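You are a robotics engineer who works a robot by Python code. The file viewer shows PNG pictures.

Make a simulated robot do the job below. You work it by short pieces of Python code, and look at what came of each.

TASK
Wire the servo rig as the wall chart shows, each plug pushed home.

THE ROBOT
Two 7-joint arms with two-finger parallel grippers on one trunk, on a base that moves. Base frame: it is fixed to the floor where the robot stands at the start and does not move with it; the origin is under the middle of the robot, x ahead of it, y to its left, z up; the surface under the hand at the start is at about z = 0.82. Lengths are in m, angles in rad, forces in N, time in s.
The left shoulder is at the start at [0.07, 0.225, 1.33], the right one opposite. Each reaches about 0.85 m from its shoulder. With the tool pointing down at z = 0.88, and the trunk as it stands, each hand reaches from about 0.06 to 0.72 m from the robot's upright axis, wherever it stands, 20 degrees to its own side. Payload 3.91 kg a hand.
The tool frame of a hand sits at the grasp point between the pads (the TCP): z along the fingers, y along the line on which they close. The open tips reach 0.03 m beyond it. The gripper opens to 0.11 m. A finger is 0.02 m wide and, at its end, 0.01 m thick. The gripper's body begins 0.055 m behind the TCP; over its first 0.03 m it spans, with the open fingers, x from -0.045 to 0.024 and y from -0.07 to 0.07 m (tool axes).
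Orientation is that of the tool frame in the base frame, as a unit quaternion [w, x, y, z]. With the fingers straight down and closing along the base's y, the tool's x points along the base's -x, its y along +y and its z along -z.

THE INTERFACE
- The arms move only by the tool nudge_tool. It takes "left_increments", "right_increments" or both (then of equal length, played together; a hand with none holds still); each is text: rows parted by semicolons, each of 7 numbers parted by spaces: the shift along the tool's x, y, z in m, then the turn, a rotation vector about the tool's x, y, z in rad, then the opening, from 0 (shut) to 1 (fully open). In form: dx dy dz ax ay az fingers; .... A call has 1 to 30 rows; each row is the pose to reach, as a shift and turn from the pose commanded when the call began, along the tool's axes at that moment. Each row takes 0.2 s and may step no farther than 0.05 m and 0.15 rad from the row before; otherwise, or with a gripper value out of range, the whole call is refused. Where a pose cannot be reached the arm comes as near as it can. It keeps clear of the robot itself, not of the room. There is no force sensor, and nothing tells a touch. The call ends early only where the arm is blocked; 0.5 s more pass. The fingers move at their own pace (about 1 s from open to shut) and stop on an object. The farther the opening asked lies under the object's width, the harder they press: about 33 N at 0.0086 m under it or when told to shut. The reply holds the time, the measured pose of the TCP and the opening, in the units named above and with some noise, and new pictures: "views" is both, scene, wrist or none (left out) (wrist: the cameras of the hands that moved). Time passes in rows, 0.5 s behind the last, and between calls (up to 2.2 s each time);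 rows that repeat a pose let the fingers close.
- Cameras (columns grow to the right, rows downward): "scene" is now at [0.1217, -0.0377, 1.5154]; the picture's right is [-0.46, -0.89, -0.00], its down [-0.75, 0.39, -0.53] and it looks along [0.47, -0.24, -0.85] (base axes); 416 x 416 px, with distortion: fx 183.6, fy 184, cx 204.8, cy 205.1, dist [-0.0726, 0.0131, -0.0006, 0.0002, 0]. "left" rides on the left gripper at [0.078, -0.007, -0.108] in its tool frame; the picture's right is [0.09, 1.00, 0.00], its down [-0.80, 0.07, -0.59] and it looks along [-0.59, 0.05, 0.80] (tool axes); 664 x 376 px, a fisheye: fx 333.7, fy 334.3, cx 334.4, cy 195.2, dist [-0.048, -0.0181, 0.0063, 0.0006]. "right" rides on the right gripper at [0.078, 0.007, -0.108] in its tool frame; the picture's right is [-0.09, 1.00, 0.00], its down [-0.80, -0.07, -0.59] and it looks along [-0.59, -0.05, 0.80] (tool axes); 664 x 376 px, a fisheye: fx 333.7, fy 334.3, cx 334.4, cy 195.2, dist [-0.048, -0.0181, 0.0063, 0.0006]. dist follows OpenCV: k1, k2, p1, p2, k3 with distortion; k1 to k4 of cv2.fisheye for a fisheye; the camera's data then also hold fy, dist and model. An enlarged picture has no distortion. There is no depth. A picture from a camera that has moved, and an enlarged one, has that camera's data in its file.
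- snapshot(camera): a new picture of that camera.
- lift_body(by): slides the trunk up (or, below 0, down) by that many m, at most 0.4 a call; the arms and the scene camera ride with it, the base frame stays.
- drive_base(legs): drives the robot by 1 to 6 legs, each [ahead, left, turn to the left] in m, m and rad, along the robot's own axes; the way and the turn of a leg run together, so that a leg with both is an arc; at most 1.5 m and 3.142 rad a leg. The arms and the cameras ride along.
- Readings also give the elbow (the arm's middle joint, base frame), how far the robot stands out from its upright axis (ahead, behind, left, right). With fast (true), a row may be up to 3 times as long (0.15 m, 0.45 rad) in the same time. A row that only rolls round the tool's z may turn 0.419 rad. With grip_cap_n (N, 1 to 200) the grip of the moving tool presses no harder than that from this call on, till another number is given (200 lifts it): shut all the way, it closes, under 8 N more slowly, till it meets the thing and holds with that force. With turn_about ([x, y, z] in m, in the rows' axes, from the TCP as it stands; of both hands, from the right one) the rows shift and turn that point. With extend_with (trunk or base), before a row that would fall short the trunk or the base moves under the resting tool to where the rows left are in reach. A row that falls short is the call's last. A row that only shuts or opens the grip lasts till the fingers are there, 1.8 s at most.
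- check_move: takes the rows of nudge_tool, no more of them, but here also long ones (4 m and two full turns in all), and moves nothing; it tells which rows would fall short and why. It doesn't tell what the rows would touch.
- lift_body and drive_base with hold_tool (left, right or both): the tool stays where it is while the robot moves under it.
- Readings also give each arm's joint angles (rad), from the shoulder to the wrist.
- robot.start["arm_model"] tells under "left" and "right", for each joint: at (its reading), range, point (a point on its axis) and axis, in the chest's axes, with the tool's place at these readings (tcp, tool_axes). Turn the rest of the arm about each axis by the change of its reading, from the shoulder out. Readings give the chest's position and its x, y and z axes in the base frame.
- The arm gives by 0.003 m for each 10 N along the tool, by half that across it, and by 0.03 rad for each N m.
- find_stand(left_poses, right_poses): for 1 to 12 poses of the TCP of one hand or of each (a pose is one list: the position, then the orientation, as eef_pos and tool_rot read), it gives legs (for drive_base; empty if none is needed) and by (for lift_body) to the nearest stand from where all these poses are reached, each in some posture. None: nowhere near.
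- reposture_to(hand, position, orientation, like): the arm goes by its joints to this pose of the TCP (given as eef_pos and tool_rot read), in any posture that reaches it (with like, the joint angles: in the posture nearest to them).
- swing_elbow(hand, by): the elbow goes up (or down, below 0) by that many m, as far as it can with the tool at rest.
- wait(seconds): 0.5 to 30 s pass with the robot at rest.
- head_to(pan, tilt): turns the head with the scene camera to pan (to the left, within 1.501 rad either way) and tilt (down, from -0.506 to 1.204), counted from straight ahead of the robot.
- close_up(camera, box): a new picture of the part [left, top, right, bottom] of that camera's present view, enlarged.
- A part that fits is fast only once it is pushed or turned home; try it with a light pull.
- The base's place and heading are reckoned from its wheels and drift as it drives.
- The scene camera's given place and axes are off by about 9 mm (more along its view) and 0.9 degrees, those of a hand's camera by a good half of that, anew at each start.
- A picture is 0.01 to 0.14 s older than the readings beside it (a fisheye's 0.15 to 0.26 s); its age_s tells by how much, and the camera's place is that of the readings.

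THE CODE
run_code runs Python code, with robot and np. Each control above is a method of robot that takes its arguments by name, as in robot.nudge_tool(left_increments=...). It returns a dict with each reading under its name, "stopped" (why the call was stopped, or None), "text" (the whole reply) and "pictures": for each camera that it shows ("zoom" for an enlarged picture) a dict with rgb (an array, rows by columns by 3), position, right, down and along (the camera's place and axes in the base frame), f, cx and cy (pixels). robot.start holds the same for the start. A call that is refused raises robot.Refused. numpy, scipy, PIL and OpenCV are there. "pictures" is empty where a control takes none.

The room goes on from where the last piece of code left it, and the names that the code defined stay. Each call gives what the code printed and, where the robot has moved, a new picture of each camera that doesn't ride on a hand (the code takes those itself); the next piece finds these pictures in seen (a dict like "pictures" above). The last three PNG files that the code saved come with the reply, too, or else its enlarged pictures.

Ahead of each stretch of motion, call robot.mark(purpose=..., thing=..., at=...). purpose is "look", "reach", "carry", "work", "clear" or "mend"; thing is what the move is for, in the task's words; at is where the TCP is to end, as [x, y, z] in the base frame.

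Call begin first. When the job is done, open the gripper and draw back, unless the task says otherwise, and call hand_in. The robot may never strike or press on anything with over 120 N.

Request:
begin()

```text
The code runs in /workdir/runs/start0.
time: 0.0
left_eef_pos: [0.3737, -0.0423, 1.1467]
left_tool_rot: [-0.002, 0.0, 1.0, 0.0]
left_finger_gap: 0.1103
left_joint angles: [2.011, 0.136, -1.719, 1.85, -1.363, 0.391, -2.99]
left_elbow: [0.34, 0.2455, 1.4541]
right_eef_pos: [0.3201, -0.4567, 1.1797]
right_tool_rot: [-0.001, 0.0, 1.0, 0.001]
right_finger_gap: 0.1099
right_joint angles: [0.192, 2.517, -0.468, 2.166, -0.855, 0.654, 2.087]
right_elbow: [0.0421, -0.4074, 1.568]
trunk travel left (down, up): [-0.825, 0.115]
robot x, y, heading: [0.0029, -0.0015, 0.002]
stands out: [0.418, 0.265, 0.304, 0.526]
chest position: [0.0035, -0.0025, 1.3308]
chest axes: [[1.0, 0.0, -0.003], [0.0, 1.0, 0.0019], [0.003, -0.0019, 1.0]]
head pan, tilt: [-0.48, 1.014]
at 0 s; pictures: scene
```

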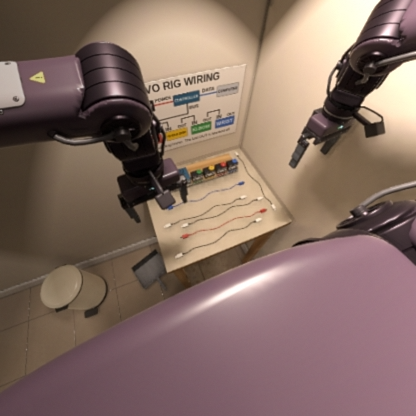

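```python
from PIL import Image
print(robot.start.keys())
print(robot.start['arm_model'])
def save(p,name,scale=1):
    im=Image.fromarray(p['rgb'])
    if scale!=1: im=im.resize((int(im.width*scale),int(im.height*scale)),Image.LANCZOS)
    im.save(name)
r=robot.close_up(camera='scene',box=[135,55,255,175]); p=r['pictures']['zoom']; save(p,'a.png'); print({k:v for k,v in p.items() if k!='rgb'},p['rgb'].shape)
r=robot.close_up(camera='scene',box=[145,135,295,285]); p=r['pictures']['zoom']; save(p,'b.png');print({k:v for k,v in p.items() if k!='rgb'})
print(r['text'])
```

```text
dict_keys(['stopped', 'text', 'time', 'left_eef_pos', 'left_tool_rot', 'left_finger_gap', 'left_joint angles', 'left_elbow', 'right_eef_pos', 'right_tool_rot', 'right_finger_gap', 'right_joint angles', 'right_elbow', 'trunk travel left (down, up)', 'robot x, y, heading', 'stands out', 'chest position', 'chest axes', 'head pan, tilt', 'pictures', 'arm_model'])
{'left': {'at': [2.00992, 0.13683, -1.71967, 1.85092, -1.36223, 0.39148, -2.9894], 'range': [[-1.15192, 2.96706], [-0.40143, 2.56563], [-2.56563, 2.56563], [0.03491, 2.51327], [-1.46608, 1.46608], [-2.00713, 2.00713], [-3.00197, 3.00197]], 'point': [[0.0659, 0.1575, 0.0001], [0.0659, 0.2275, 0.0], [0.1465, 0.2398, 0.0381], [0.3383, 0.249, 0.1256], [0.3367, -0.0329, 0.0795], [0.3654, -0.0375, 0.0103], [0.3656, -0.0376, -0.0447]], 'axis': [[0.0, -1.0, 0.0019], [-0.4279, 0.0017, 0.9038], [-0.8954, -0.1372, -0.4236], [0.4048, 0.1452, -0.9028], [-0.9117, 0.139, -0.3865], [0.1517, 0.9884, -0.0023], [-0.0049, 0.0031, 1.0]], 'slides': [False, False, False, False, False, False, False], 'tcp': [0.3663, -0.0381, -0.1796], 'tool_axes': [[-1.0, 0.0001, -0.0049], [0.0001, 1.0, -0.0031], [0.0049, -0.0031, -1.0]]}, 'right': {'at': [0.19268, 2.51746, -0.46775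, 2.16665, -0.85451, 0.6552, 2.08724], 'range': [[-1.15192, 2.96706], [-0.40143, 2.56563], [-2.56563, 2.56563], [0.03491, 2.51327], [-1.46608, 1.46608], [-2.00713, 2.00713], [-3.00197, 3.00197]], 'point': [[0.0659, -0.1525, 0.0007], [0.0659, -0.2225, 0.0008], [0.0517, -0.275, 0.0726], [0.0371, -0.4047, 0.2383], [0.2888, -0.4116, 0.1032], [0.3116, -0.4514, 0.0439], [0.3119, -0.4516, -0.0111]], 'axis': [[0.0, -1.0, 0.0019], [-0.9809, -0.0004, -0.1945], [-0.1578, -0.5829, 0.7971], [0.3409, 0.7254, 0.598], [0.3894, -0.6879, 0.6125], [0.8692, 0.4945, 0.0027], [0.0044, -0.0022, -1.0]], 'slides': [False, False, False, False, False, False, False], 'tcp': [0.3125, -0.4519, -0.1461], 'tool_axes': [[-1.0, -0.0007, -0.0044], [-0.0007, 1.0, -0.0022], [0.0044, -0.0022, -1.0]]}}
{'position': array([ 0.1217, -0.0377,  1.5154]), 'right': array([-4.616e-01, -8.871e-01, -3.000e-04]), 'down': array([-0.7544,  0.3928, -0.5259]), 'along': array([ 0.4666, -0.2426, -0.8505]), 'f': 596.1, 'cx': 242.0, 'cy': 513.6, 'age_s': 0.034} (416, 416, 3)
{'position': array([ 0.1217, -0.0377,  1.5154]), 'right': array([-4.616e-01, -8.871e-01, -3.000e-04]), 'down': array([-0.7544,  0.3928, -0.5259]), 'along': array([ 0.4666, -0.2426, -0.8505]), 'f': 495.5, 'cx': 164.9, 'cy': 193.7, 'age_s': 0.034}
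2.70 times; it has an f, cx and cy of its own
at 0 s; pictures: a.png, b.png
```

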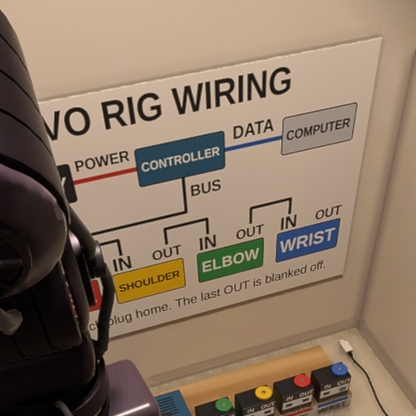

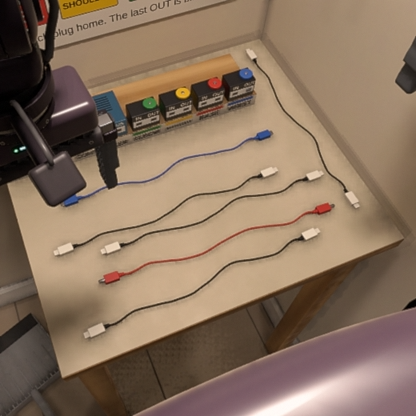

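```python
for c in ['left','right']:
    r=robot.snapshot(camera=c); p=r['pictures'][c]; save(p,c+'.png',1.5); print({k:v for k,v in p.items() if k!='rgb'})
r=robot.close_up(camera='scene',box=[170,145,245,195]); p=r['pictures']['zoom']; save(p,'b.png',2);print({k:v for k,v in p.items() if k!='rgb'},p['rgb'].shape)
```

```text
{'position': array([ 0.2965, -0.0497,  1.2573]), 'right': array([-0.0869,  0.9962,  0.0025]), 'down': array([0.8032, 0.0686, 0.5918]), 'along': array([ 0.5893,  0.0534, -0.8061]), 'f': 333.7, 'cx': 334.4, 'cy': 195.2, 'fy': 334.3, 'dist': array([-0.048 , -0.0181,  0.0063,  0.0006]), 'model': 'fisheye', 'age_s': 0.181}
{'position': array([ 0.2417, -0.4497,  1.2885]), 'right': array([0.0883, 0.9961, 0.0016]), 'down': array([ 0.8019, -0.0721,  0.5929]), 'along': array([ 0.5908, -0.0511, -0.8052]), 'f': 333.7, 'cx': 334.4, 'cy': 195.2, 'fy': 334.3, 'dist': array([-0.048 , -0.0181,  0.0063,  0.0006]), 'model': 'fisheye', 'age_s': 0.17}
{'position': array([ 0.1217, -0.0377,  1.5154]), 'right': array([-4.616e-01, -8.871e-01, -3.000e-04]), 'down': array([-0.7544,  0.3928, -0.5259]), 'along': array([ 0.4666, -0.2426, -0.8505]), 'f': 1009.0, 'cx': 192.9, 'cy': 402.1, 'age_s': 0.034} (416, 416, 3)
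at 0 s; pictures: left.png, right.png, b.png
```

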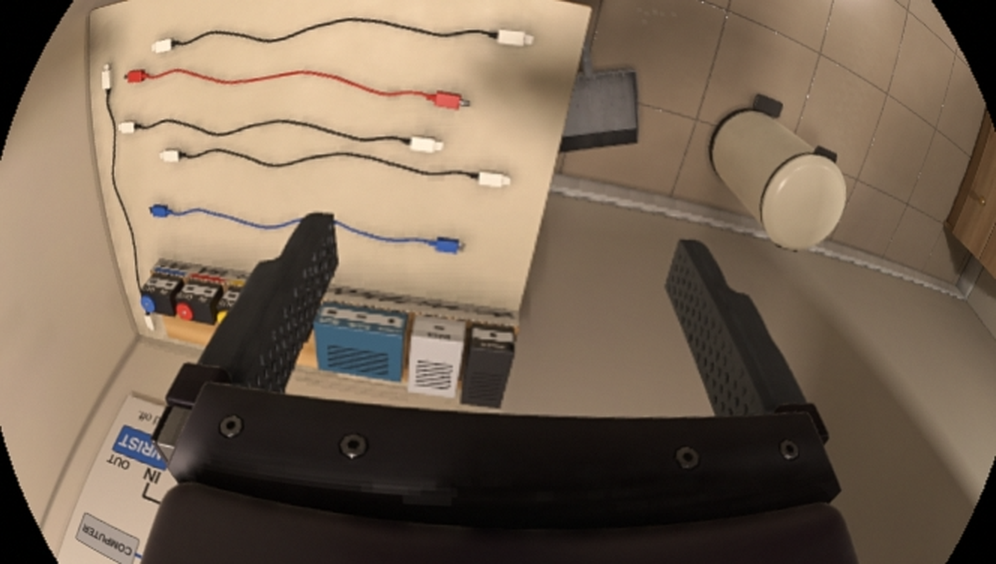

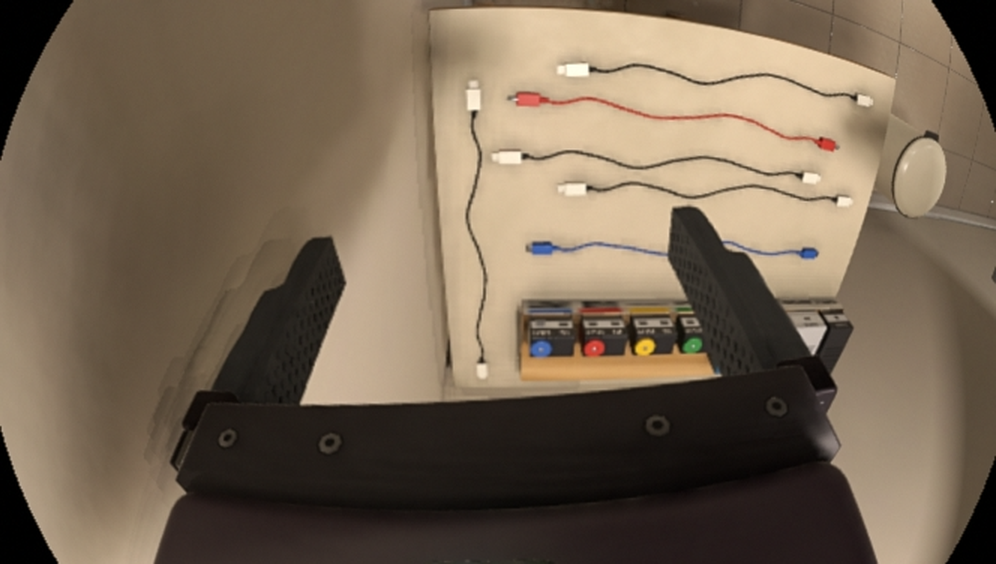

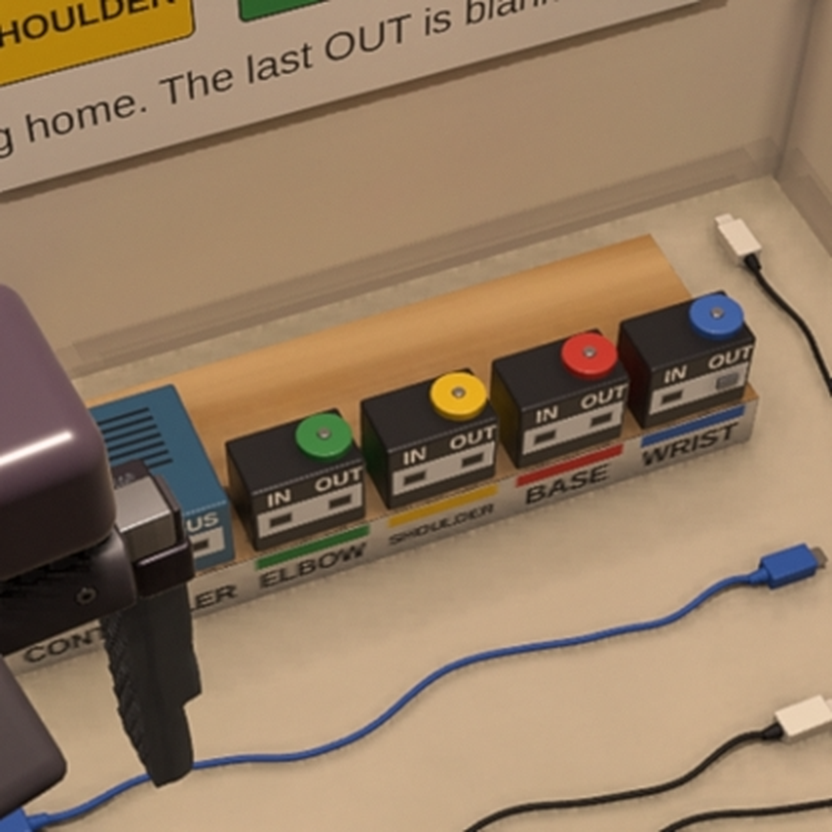

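```python
def zoom(cam,box,name=None,scale=1.5):
    r=robot.close_up(camera=cam,box=[int(b) for b in box]); p=r['pictures']['zoom']
    if name: save(p,name,scale)
    return p
def info(p): print({k:(np.round(v,4).tolist() if isinstance(v,np.ndarray) else v) for k,v in p.items() if k!='rgb'},p['rgb'].shape)
p=zoom('left',[200,180,360,280],'a.png');info(p)
p=zoom('left',[260,10,370,180],'b.png');info(p)
p=zoom('right',[340,185,480,265],'c.png');info(p)
```

```text
{'position': [0.2965, -0.0497, 1.2573], 'right': [-0.0869, 0.9962, 0.0025], 'down': [0.8032, 0.0686, 0.5918], 'along': [0.5893, 0.0534, -0.8061], 'f': 1274.6, 'cx': 563.6, 'cy': 185.2, 'age_s': 0.181} (664, 664, 3)
{'position': [0.2965, -0.0497, 1.2573], 'right': [-0.0869, 0.9962, 0.0025], 'down': [0.8032, 0.0686, 0.5918], 'along': [0.5893, 0.0534, -0.8061], 'f': 1103.3, 'cx': 408.0, 'cy': 714.1, 'age_s': 0.181} (664, 664, 3)
{'position': [0.2417, -0.4497, 1.2885], 'right': [0.0883, 0.9961, 0.0016], 'down': [0.8019, -0.0721, 0.5929], 'along': [0.5908, -0.0511, -0.8052], 'f': 1431.8, 'cx': -24.4, 'cy': 190.8, 'age_s': 0.17} (664, 664, 3)
at 0 s; pictures: a.png, b.png, c.png
```

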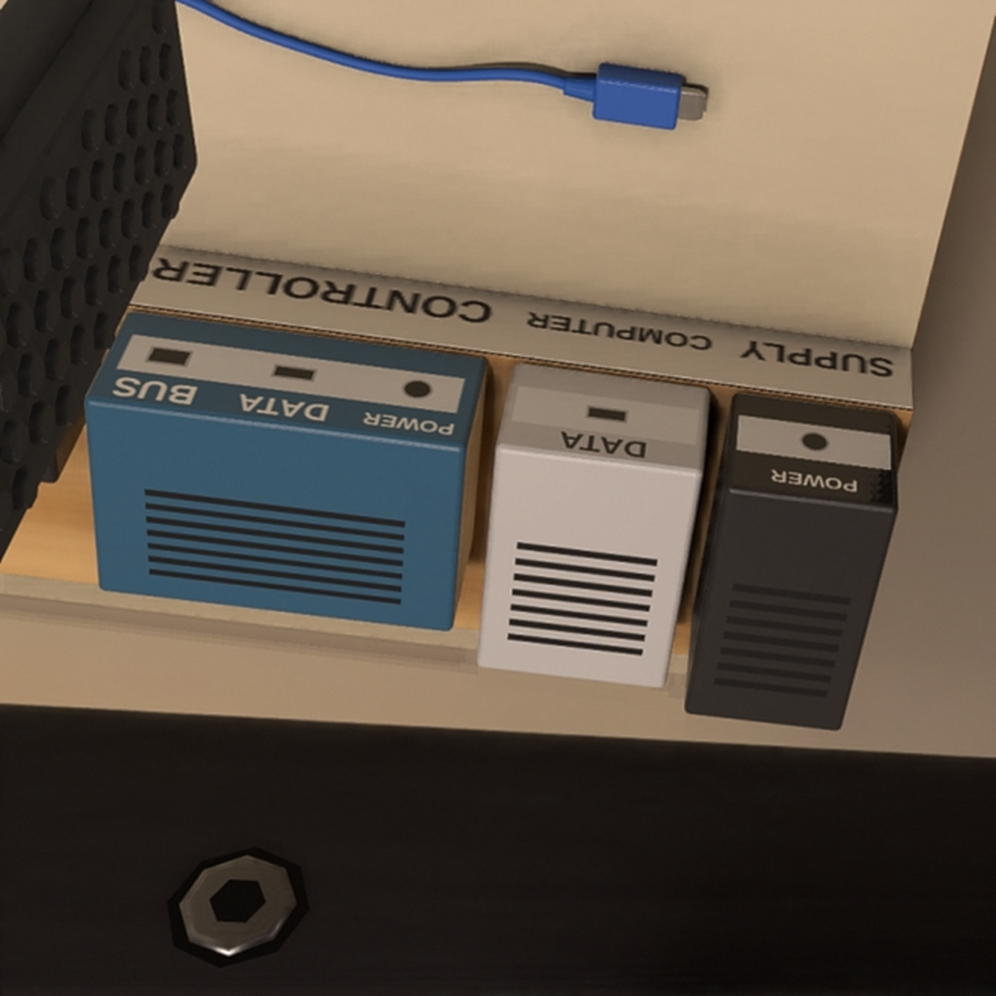

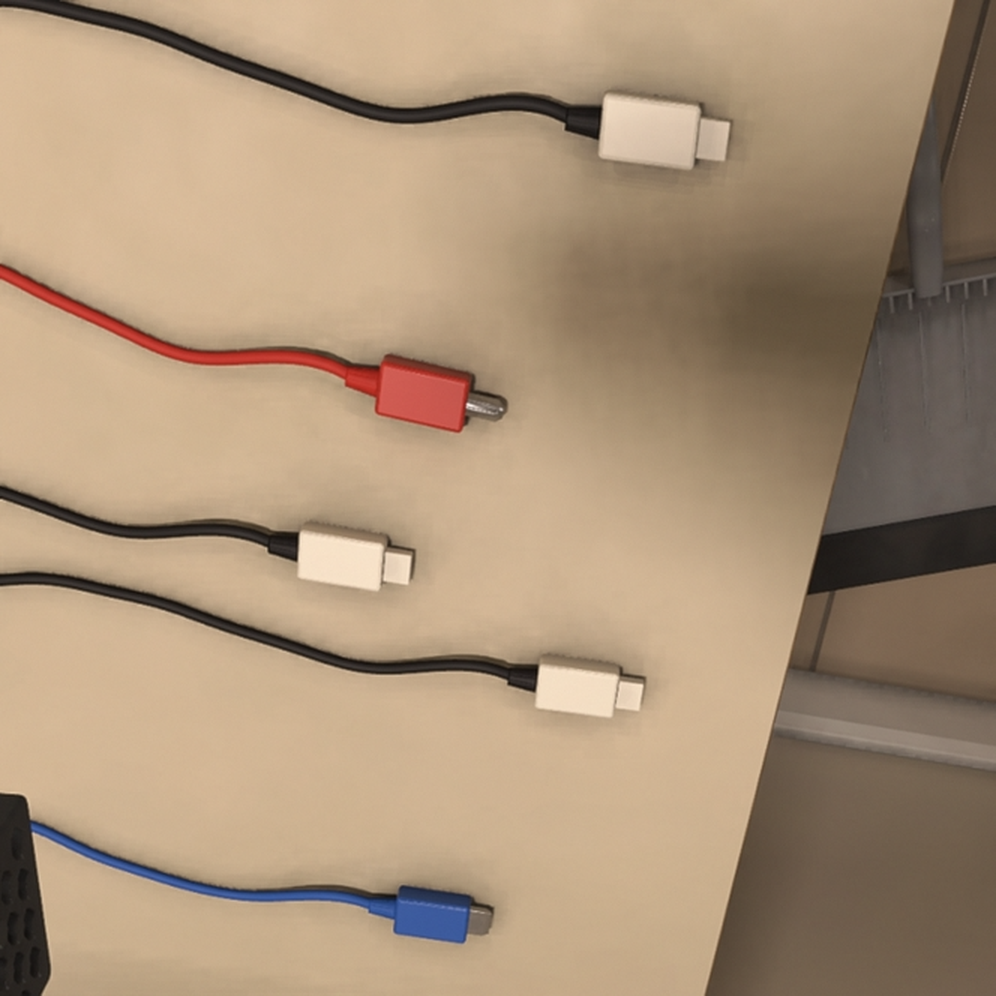

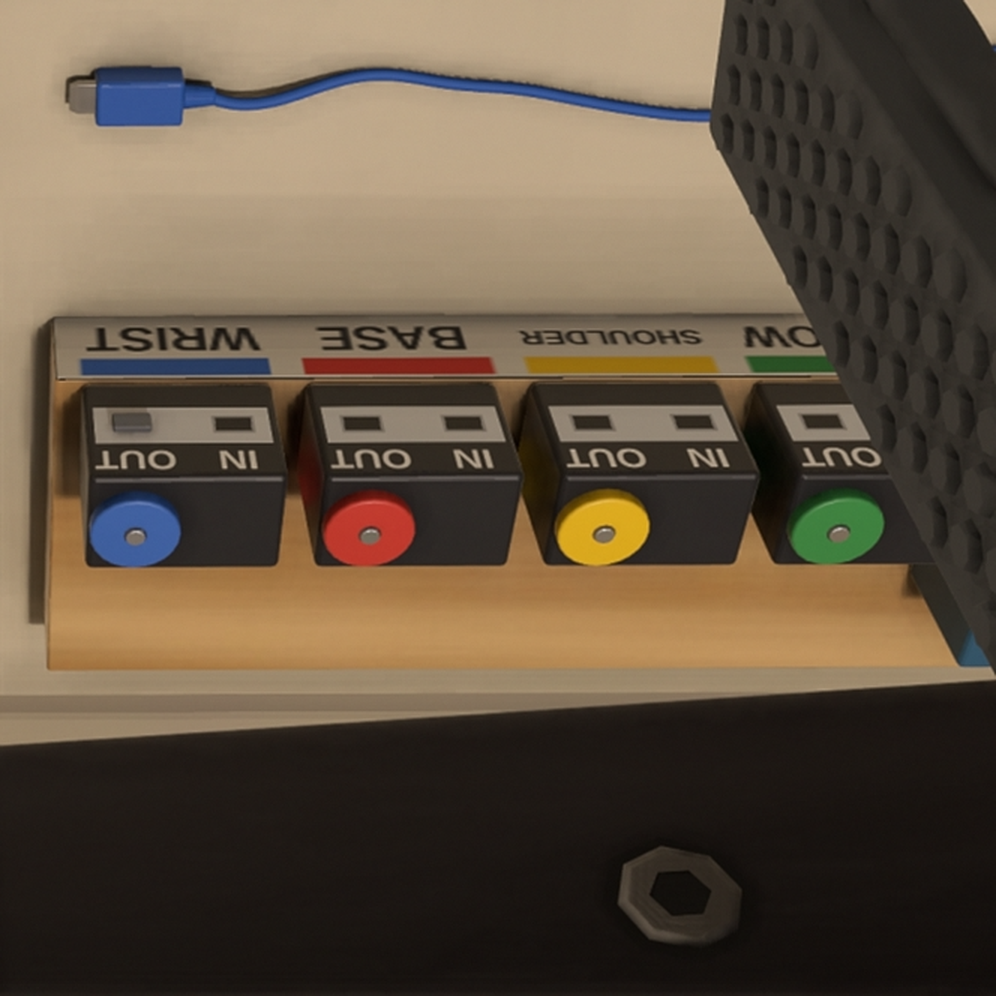

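```python
import cv2, pickle
from scipy.spatial.transform import Rotation as Rot
def ray(p,u,v):
    if p.get('model')=='fisheye':
        K=np.array([[p['f'],0,p['cx']],[0,p['fy'],p['cy']],[0,0,1]])
        x,y=cv2.fisheye.undistortPoints(np.array([[[u,v]]],float),K,np.array(p['dist'],float))[0,0]
    elif 'dist' in p:
        K=np.array([[p['f'],0,p['cx']],[0,p['fy'],p['cy']],[0,0,1]])
        x,y=cv2.undistortPoints(np.array([[[u,v]]],float),K,np.array(p['dist'],float))[0,0]
    else:
        x,y=(u-p['cx'])/p['f'],(v-p['cy'])/p['f']
    d=x*np.array(p['right'])+y*np.array(p['down'])+np.array(p['along'])
    return np.array(p['position']),d/np.linalg.norm(d)
def onz(p,u,v,z):
    o,d=ray(p,u,v); return o+d*(z-o[2])/d[2]
def tri(rays):
    A=np.zeros((3,3));b=np.zeros(3)
    for o,d in rays:
        M=np.eye(3)-np.outer(d,d);A+=M;b+=M@o
    X=np.linalg.solve(A,b)
    return X,[float(np.linalg.norm(np.cross(X-o,d))) for o,d in rays]
np.set_printoptions(precision=4,suppress=True,linewidth=160)
L0=robot.snapshot(camera='left')['pictures']['left'];R0=robot.snapshot(camera='right')['pictures']['right'];S0=robot.snapshot(camera='scene')['pictures']['scene']
pl={'k1L':((513,38),(864,100)),'k1R':((162,46),(576,70)),'redL':((447,100),(827,144)),'redR':((136,76),(528,99)),'k2L':((423,145),(810,178)),'k2R':((127,127),(510,157)),'k3L':((490,180),(843,201)),'k3R':((170,156),(574,189)),'bluL':((446,245),(808,253)),'bluR':((160,211),(541,248)),'k4N':((106,78),(474,98)),'k4F':((150,321),(482,370)),
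'wristhorn':((148,303),(541,348)),'basehorn':((184,312),(595,348))}
for k,(a,b) in pl.items():
    print(k,*tri([ray(L0,a[0]/1.5-.17,a[1]/1.5-.17),ray(R0,b[0]/1.5-.17,b[1]/1.5-.17)]))
pa=zoom('left',[60,15,140,125],'a.png');info(pa)
pb=zoom('right',[295,30,405,140],'b.png');info(pb)
pc=zoom('left',[20,250,140,376],'c.png');info(pc)
```

```text
k1L [ 0.3454 -0.0346  0.822 ] [0.0012741456883923336, 0.0012741456883923062]
k1R [ 0.3328 -0.3883  0.8271] [0.0006743402213011525, 0.0006743402213010864]
redL [ 0.407  -0.0874  0.8219] [0.0013137177075720659, 0.0013137177075721654]
redR [ 0.3603 -0.4348  0.8234] [0.0007936334331648726, 0.000793633433164837]
k2L [ 0.4508 -0.1073  0.824 ] [0.0013906797166155795, 0.0013906797166154102]
k2R [ 0.4176 -0.4566  0.827 ] [0.0008095406884340772, 0.0008095406884340307]
k3L [ 0.4815 -0.0433  0.8236] [0.0019642152055030213, 0.0019642152055028696]
k3R [ 0.4583 -0.3944  0.8257] [0.0011881009289537584, 0.0011881009289537933]
bluL [ 0.5574 -0.0824  0.8222] [0.0015500307742693533, 0.001550030774269397]
bluR [ 0.5287 -0.4314  0.8216] [0.0012089910260530187, 0.0012089910260530566]
k4N [ 0.3536 -0.485   0.8266] [0.00039962458094226587, 0.0003996245809421064]
k4F [ 0.7056 -0.5163  0.8233] [3.73937690991556e-05, 3.739376909908649e-05]
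wristhorn [ 0.6166 -0.4392  0.8859] [0.001045600305139529, 0.0010456003051393255]
basehorn [ 0.6208 -0.3795  0.8889] [0.0014752807124588307, 0.0014752807124588999]
{'position': [0.2965, -0.0497, 1.2573], 'right': [-0.0869, 0.9962, 0.0025], 'down': [0.8032, 0.0686, 0.5918], 'along': [0.5893, 0.0534, -0.8061], 'f': 855.1, 'cx': 1254.1, 'cy': 849.4, 'age_s': 0.181} (664, 664, 3)
{'position': [0.2417, -0.4497, 1.2885], 'right': [0.0883, 0.9961, 0.0016], 'down': [0.8019, -0.0721, 0.5929], 'along': [0.5908, -0.0511, -0.8052], 'f': 1694.7, 'cx': 240.6, 'cy': 947.0, 'age_s': 0.17} (664, 664, 3)
{'position': [0.2965, -0.0497, 1.2573], 'right': [-0.0869, 0.9962, 0.0025], 'down': [0.8032, 0.0686, 0.5918], 'along': [0.5893, 0.0534, -0.8061], 'f': 340.2, 'cx': 729.3, 'cy': -65.7, 'age_s': 0.181} (664, 664, 3)
at 0 s; pictures: a.png, b.png, c.png
```

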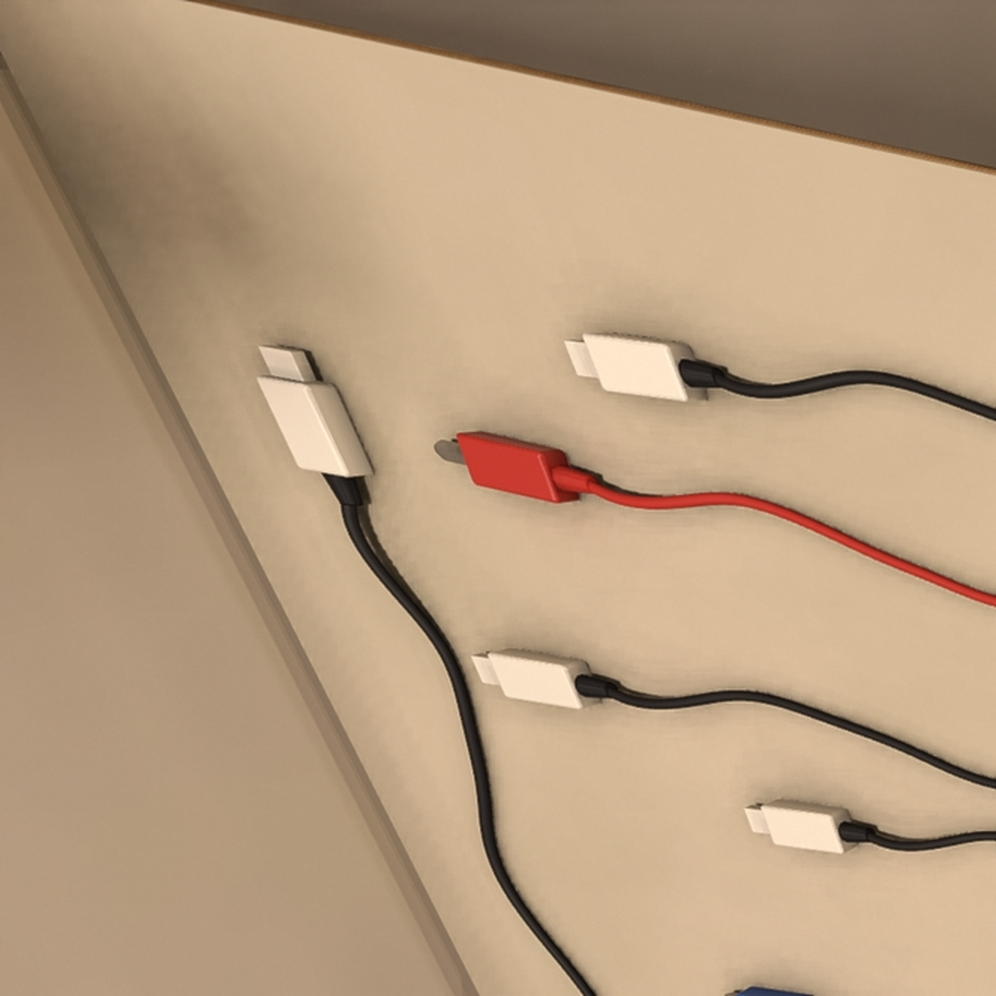

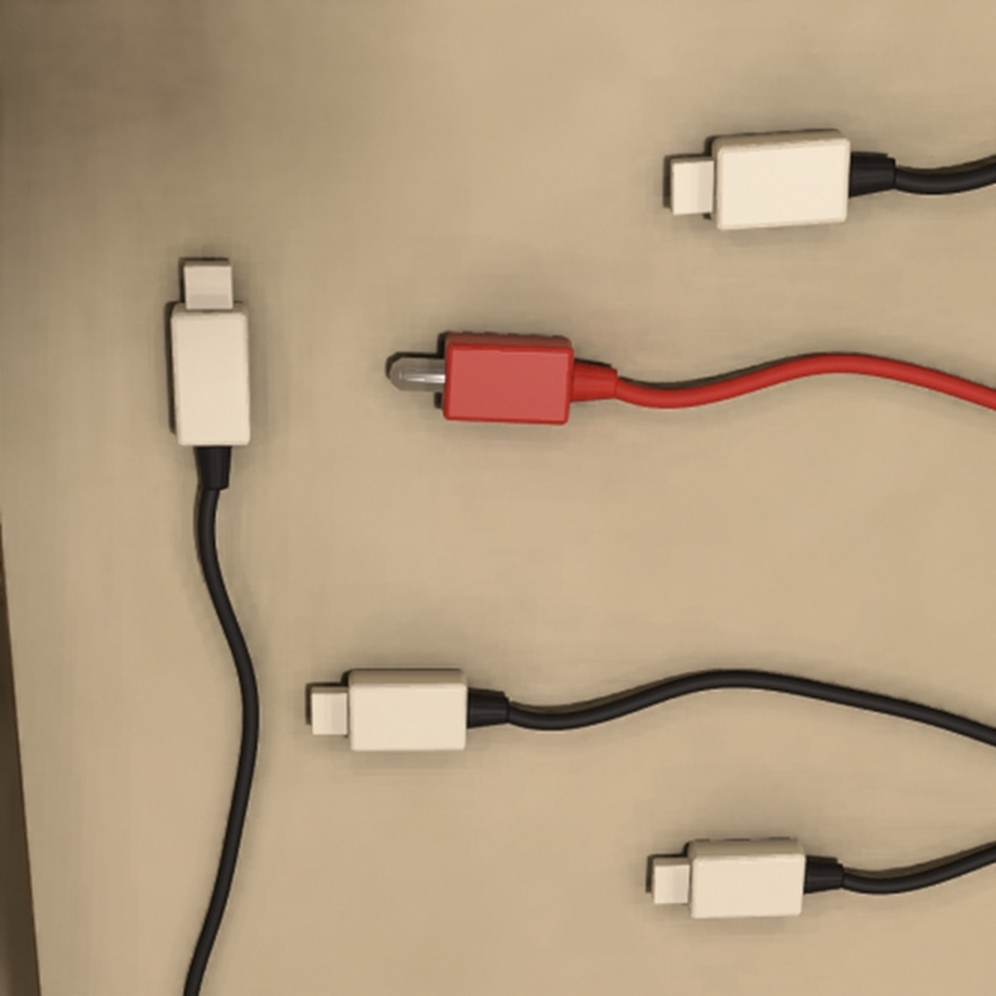

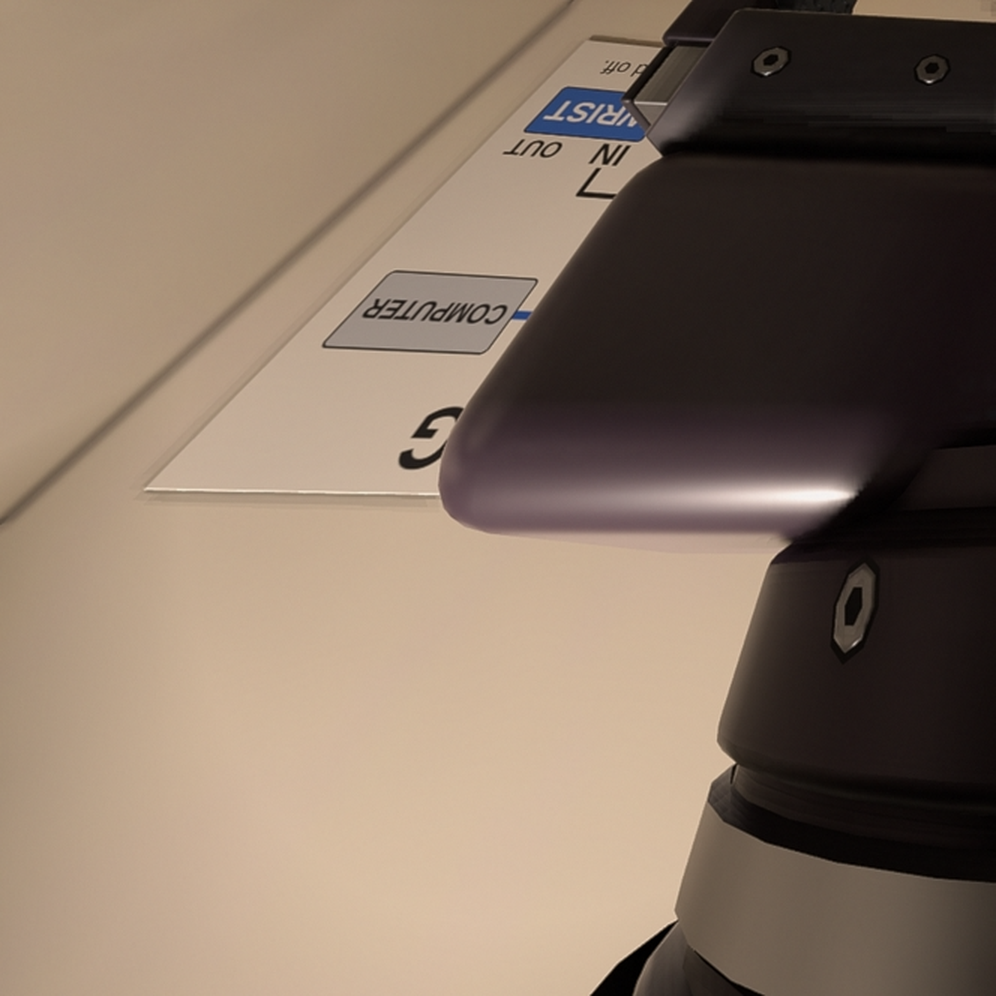

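```python
def proj(p,X):
    X=np.atleast_2d(np.array(X,float))-np.array(p['position'])
    Rm=np.array([p['right'],p['down'],p['along']])
    c=X@Rm.T
    if p.get('model')=='fisheye':
        r=np.hypot(c[:,0],c[:,1]);th=np.arctan2(r,c[:,2]);k=p['dist']
        td=th*(1+k[0]*th**2+k[1]*th**4+k[2]*th**6+k[3]*th**8)
        s=td/np.maximum(r,1e-12)
        return np.stack([p['cx']+p['f']*c[:,0]*s,p['cy']+p['fy']*c[:,1]*s],1)
    x=c[:,0]/c[:,2];y=c[:,1]/c[:,2]
    if 'dist' in p:
        k1,k2,p1,p2,k3=p['dist'];r2=x*x+y*y;g=1+k1*r2+k2*r2**2+k3*r2**3
        x,y=x*g+2*p1*x*y+p2*(r2+2*x*x),y*g+p1*(r2+2*y*y)+2*p2*x*y
        return np.stack([p['cx']+p['f']*x,p['cy']+p['fy']*y],1)
    return np.stack([p['cx']+p['f']*x,p['cy']+p['f']*y],1)
def ortho(p,z,x0=0.25,x1=0.8,y0=-0.62,y1=0.08,res=0.0007,grid=0.05):
    xs=np.arange(x1,x0,-res);ys=np.arange(y1,y0,-res)
    Y,X=np.meshgrid(ys,xs);P=np.stack([X.ravel(),Y.ravel(),np.full(X.size,z)],1)
    uv=proj(p,P).reshape(X.shape+(2,)).astype(np.float32)
    im=cv2.remap(p['rgb'],uv[...,0],uv[...,1],cv2.INTER_CUBIC).copy()
    if grid:
        for gx in np.arange(np.ceil(x0/grid)*grid,x1,grid):
            v=int(round((x1-gx)/res));cv2.line(im,(0,v),(im.shape[1],v),(0,200,200),1);cv2.putText(im,'%.2f'%gx,(2,v-2),0,0.4,(255,0,0),1)
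        for gy in np.arange(np.ceil(y0/grid)*grid,y1,grid):
            u=int(round((y1-gy)/res));cv2.line(im,(u,0),(u,im.shape[0]),(0,200,200),1);cv2.putText(im,'%.2f'%gy,(u+2,12),0,0.4,(255,0,0),1)
    return im
Image.fromarray(ortho(L0,0.82)).save('a.png');Image.fromarray(ortho(R0,0.82)).save('b.png');Image.fromarray(ortho(S0,0.82)).save('c.png')
```

```text
at 0 s; pictures: a.png, b.png, c.png
```

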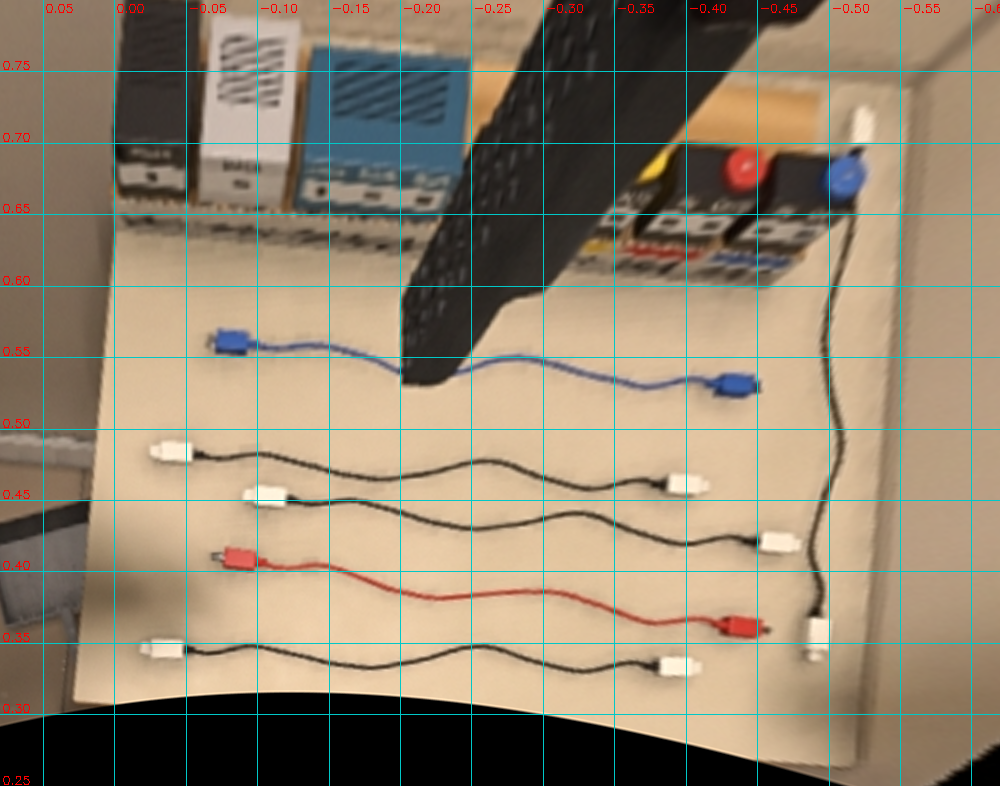

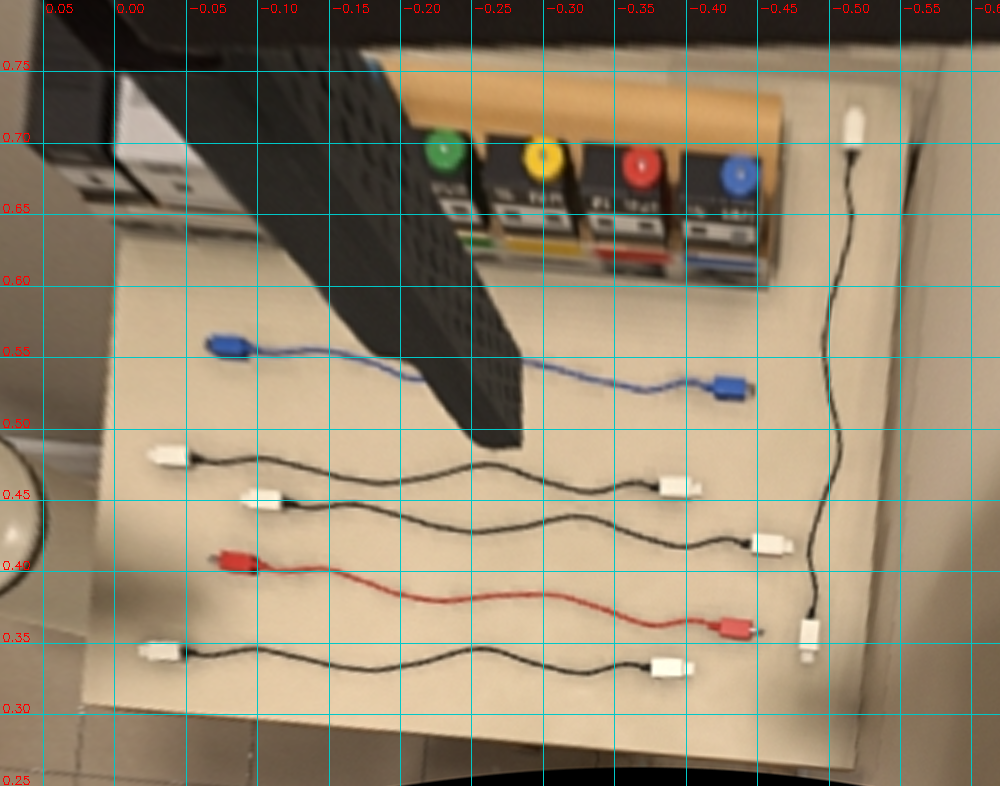

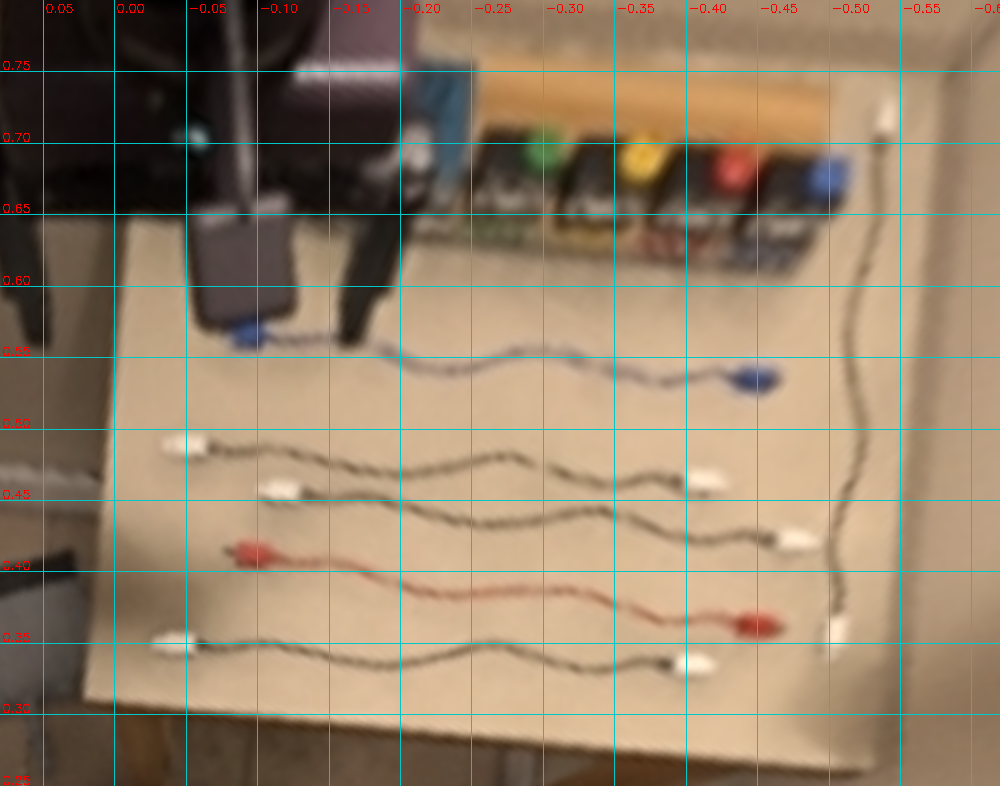

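```python
pa=zoom('scene',[205,90,305,190],'a.png',2);info(pa)
pb=zoom('right',[265,195,365,295],'b.png');info(pb)
pc=zoom('left',[60,155,170,265],'c.png');info(pc)
```

```text
{'position': [0.1217, -0.0377, 1.5154], 'right': [-0.4616, -0.8871, -0.0003], 'down': [-0.7544, 0.3928, -0.5259], 'along': [0.4666, -0.2426, -0.8505], 'f': 725.1, 'cx': 0.1, 'cy': 475.3, 'age_s': 0.034} (416, 416, 3)
{'position': [0.2417, -0.4497, 1.2885], 'right': [0.0883, 0.9961, 0.0016], 'down': [0.8019, -0.0721, 0.5929], 'along': [0.5908, -0.0511, -0.8052], 'f': 2108.1, 'cx': 462.8, 'cy': 0.8, 'age_s': 0.17} (664, 664, 3)
{'position': [0.2965, -0.0497, 1.2573], 'right': [-0.0869, 0.9962, 0.0025], 'down': [0.8032, 0.0686, 0.5918], 'along': [0.5893, 0.0534, -0.8061], 'f': 1022.8, 'cx': 1221.8, 'cy': 264.2, 'age_s': 0.181} (664, 664, 3)
at 0 s; pictures: a.png, b.png, c.png
```

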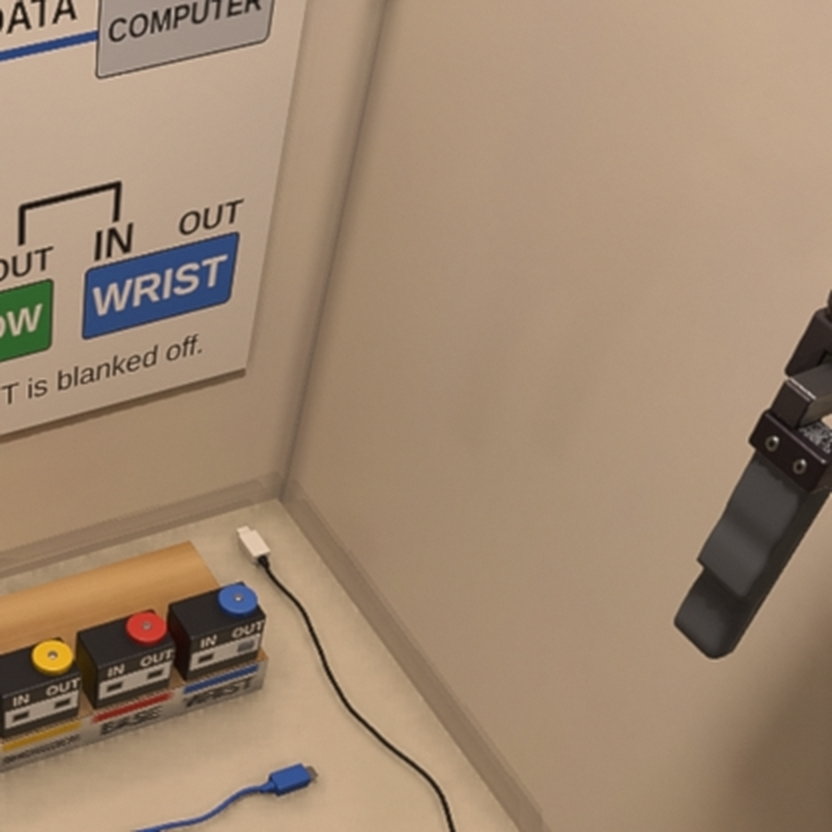

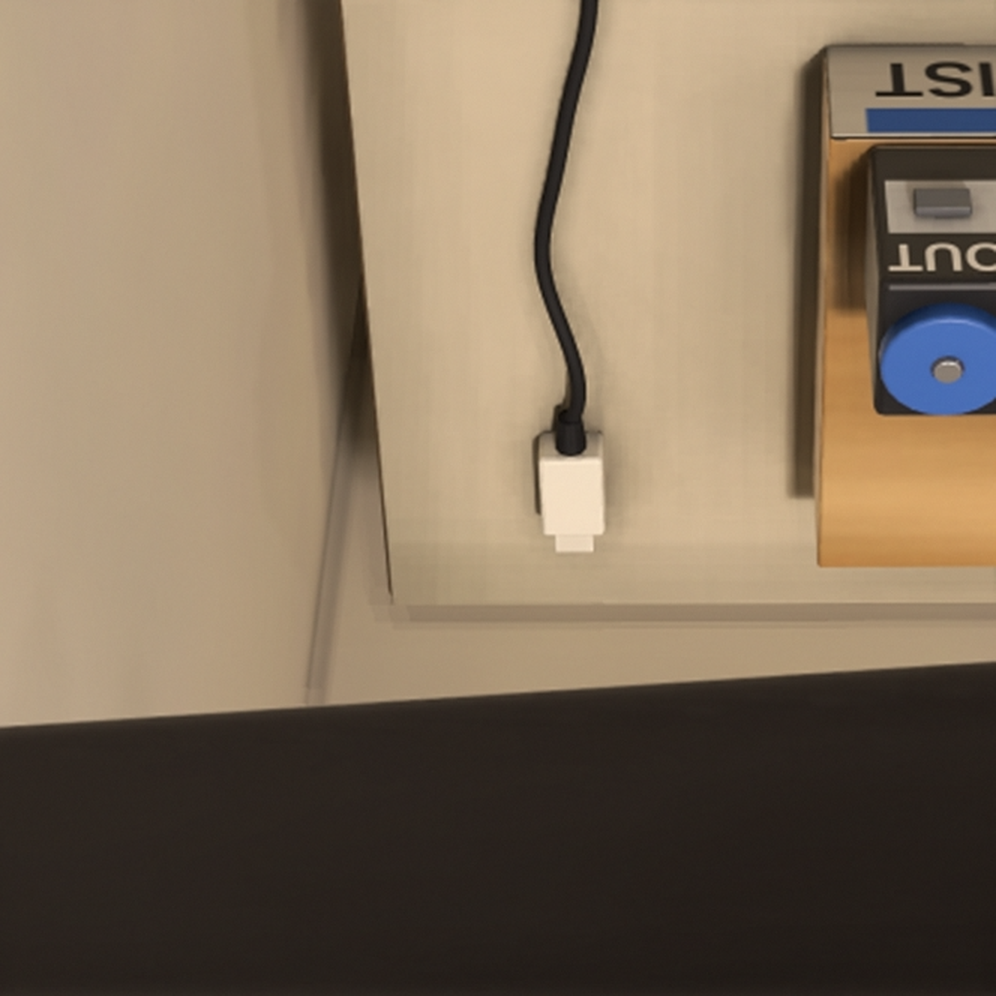

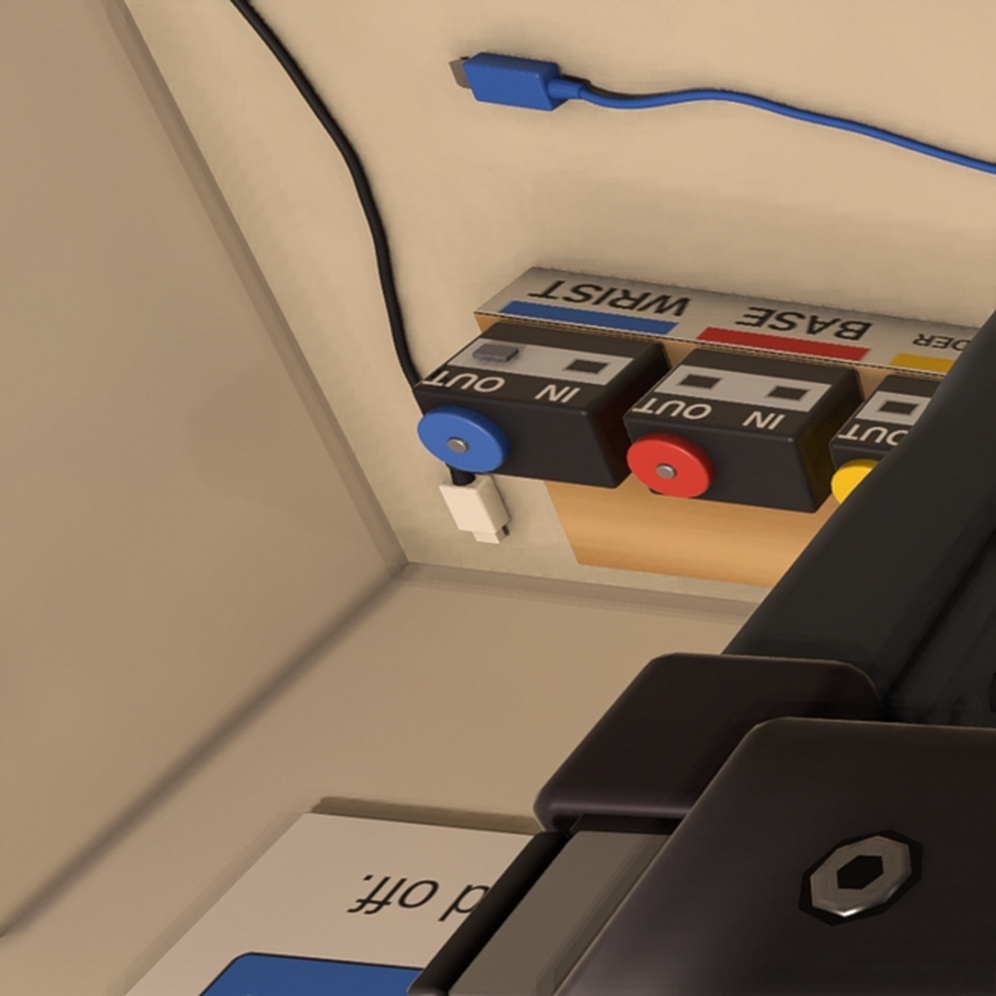

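```python
def rs(p,u,v,s=1.5): return ray(p,(u+.5)/s-.5,(v+.5)/s-.5)
def flat(r):
    o,d=r;o=o.copy();d=d.copy();o[2]=0;d[2]=0;return o,d/np.linalg.norm(d)
print('corner',tri([flat(rs(pb,316,690)),flat(rs(pc,200,755))]), tri([flat(rs(pb,345,410)),flat(rs(pc,20,920))]),tri([flat(rs(pb,316,690)),flat(rs(pa,335,250,2))]))
print('table corner',tri([rs(pb,393,603),rs(pc,409,561)]))
print('board corner',tri([rs(pb,820,565),rs(pc,579,563)]),tri([rs(pb,828,45),rs(pc,534,268)]),tri([rs(pb,831,138),rs(pc,474,312)]))
pd=zoom('right',[340,185,480,265])
for n,a,b in [('wristIN',(233,424),(587,366)),('baseOUT',(362,423),(698,382)),('baseIN',(463,423),(789,392)),('shOUT',(591,422),(893,407)),('horn',(135,536),(457,443))]:
    print(n,tri([rs(pd,*a),rs(pc,*b)]))
pe=zoom('right',[295,30,405,140])
for n,q in [('k2R body',[(351,686),(465,686),(465,750),(351,750)]),('k2R tip',[(311,688),(346,688),(346,734),(311,734)]),('red',[(446,346),(570,349),(568,424),(443,420)]),('redtip',[(392,374),(445,374),(420,358),(420,390)])]:
    P=[onz(pe,(u+.5)/1.5-.5,(v+.5)/1.5-.5,0.828) for u,v in q]
    print(n,[round(float(np.linalg.norm(P[i]-P[(i+1)%4])),4) for i in range(4)])
```

```text
corner (array([ 0.7594, -0.5773,  0.    ]), [2.498001805406602e-16, 1.6653345369377348e-16]) (array([ 0.7612, -0.5791,  0.    ]), [2.498001805406602e-16, 1.1102230246251565e-16]) (array([ 0.7265, -0.5692,  0.    ]), [8.326672684688674e-17, 0.0])
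table corner (array([ 0.7413, -0.5583,  0.8184]), [0.00047124594158298803, 0.00047124594158303595])
board corner (array([ 0.7083, -0.4652,  0.8466]), [0.0005935003676894869, 0.0005935003676895768]) (array([ 0.5996, -0.4557,  0.8191]), [0.0009596138829843613, 0.000959613882984348]) (array([ 0.5995, -0.4561,  0.8464]), [0.0007388964875552897, 0.0007388964875552827])
wristIN (array([ 0.6036, -0.4115,  0.8649]), [0.0008502132537422956, 0.0008502132537426197])
baseOUT (array([ 0.6061, -0.3785,  0.8655]), [0.0011634774996190902, 0.0011634774996189944])
baseIN (array([ 0.6089, -0.3524,  0.8644]), [0.0008453442076302045, 0.0008453442076303279])
shOUT (array([ 0.6105, -0.32  ,  0.8661]), [0.0011392594018811793, 0.001139259401881158])
horn (array([ 0.6172, -0.4389,  0.8896]), [0.0007707223344562262, 0.000770722334456361])
k2R body [0.0211, 0.0123, 0.0215, 0.0123]
k2R tip [0.0065, 0.0088, 0.0066, 0.0088]
red [0.0213, 0.0124, 0.0218, 0.0122]
redtip [0.0092, 0.0051, 0.0053, 0.0055]
at 0 s; pictures: 019_zoom.png, 020_zoom.png
```

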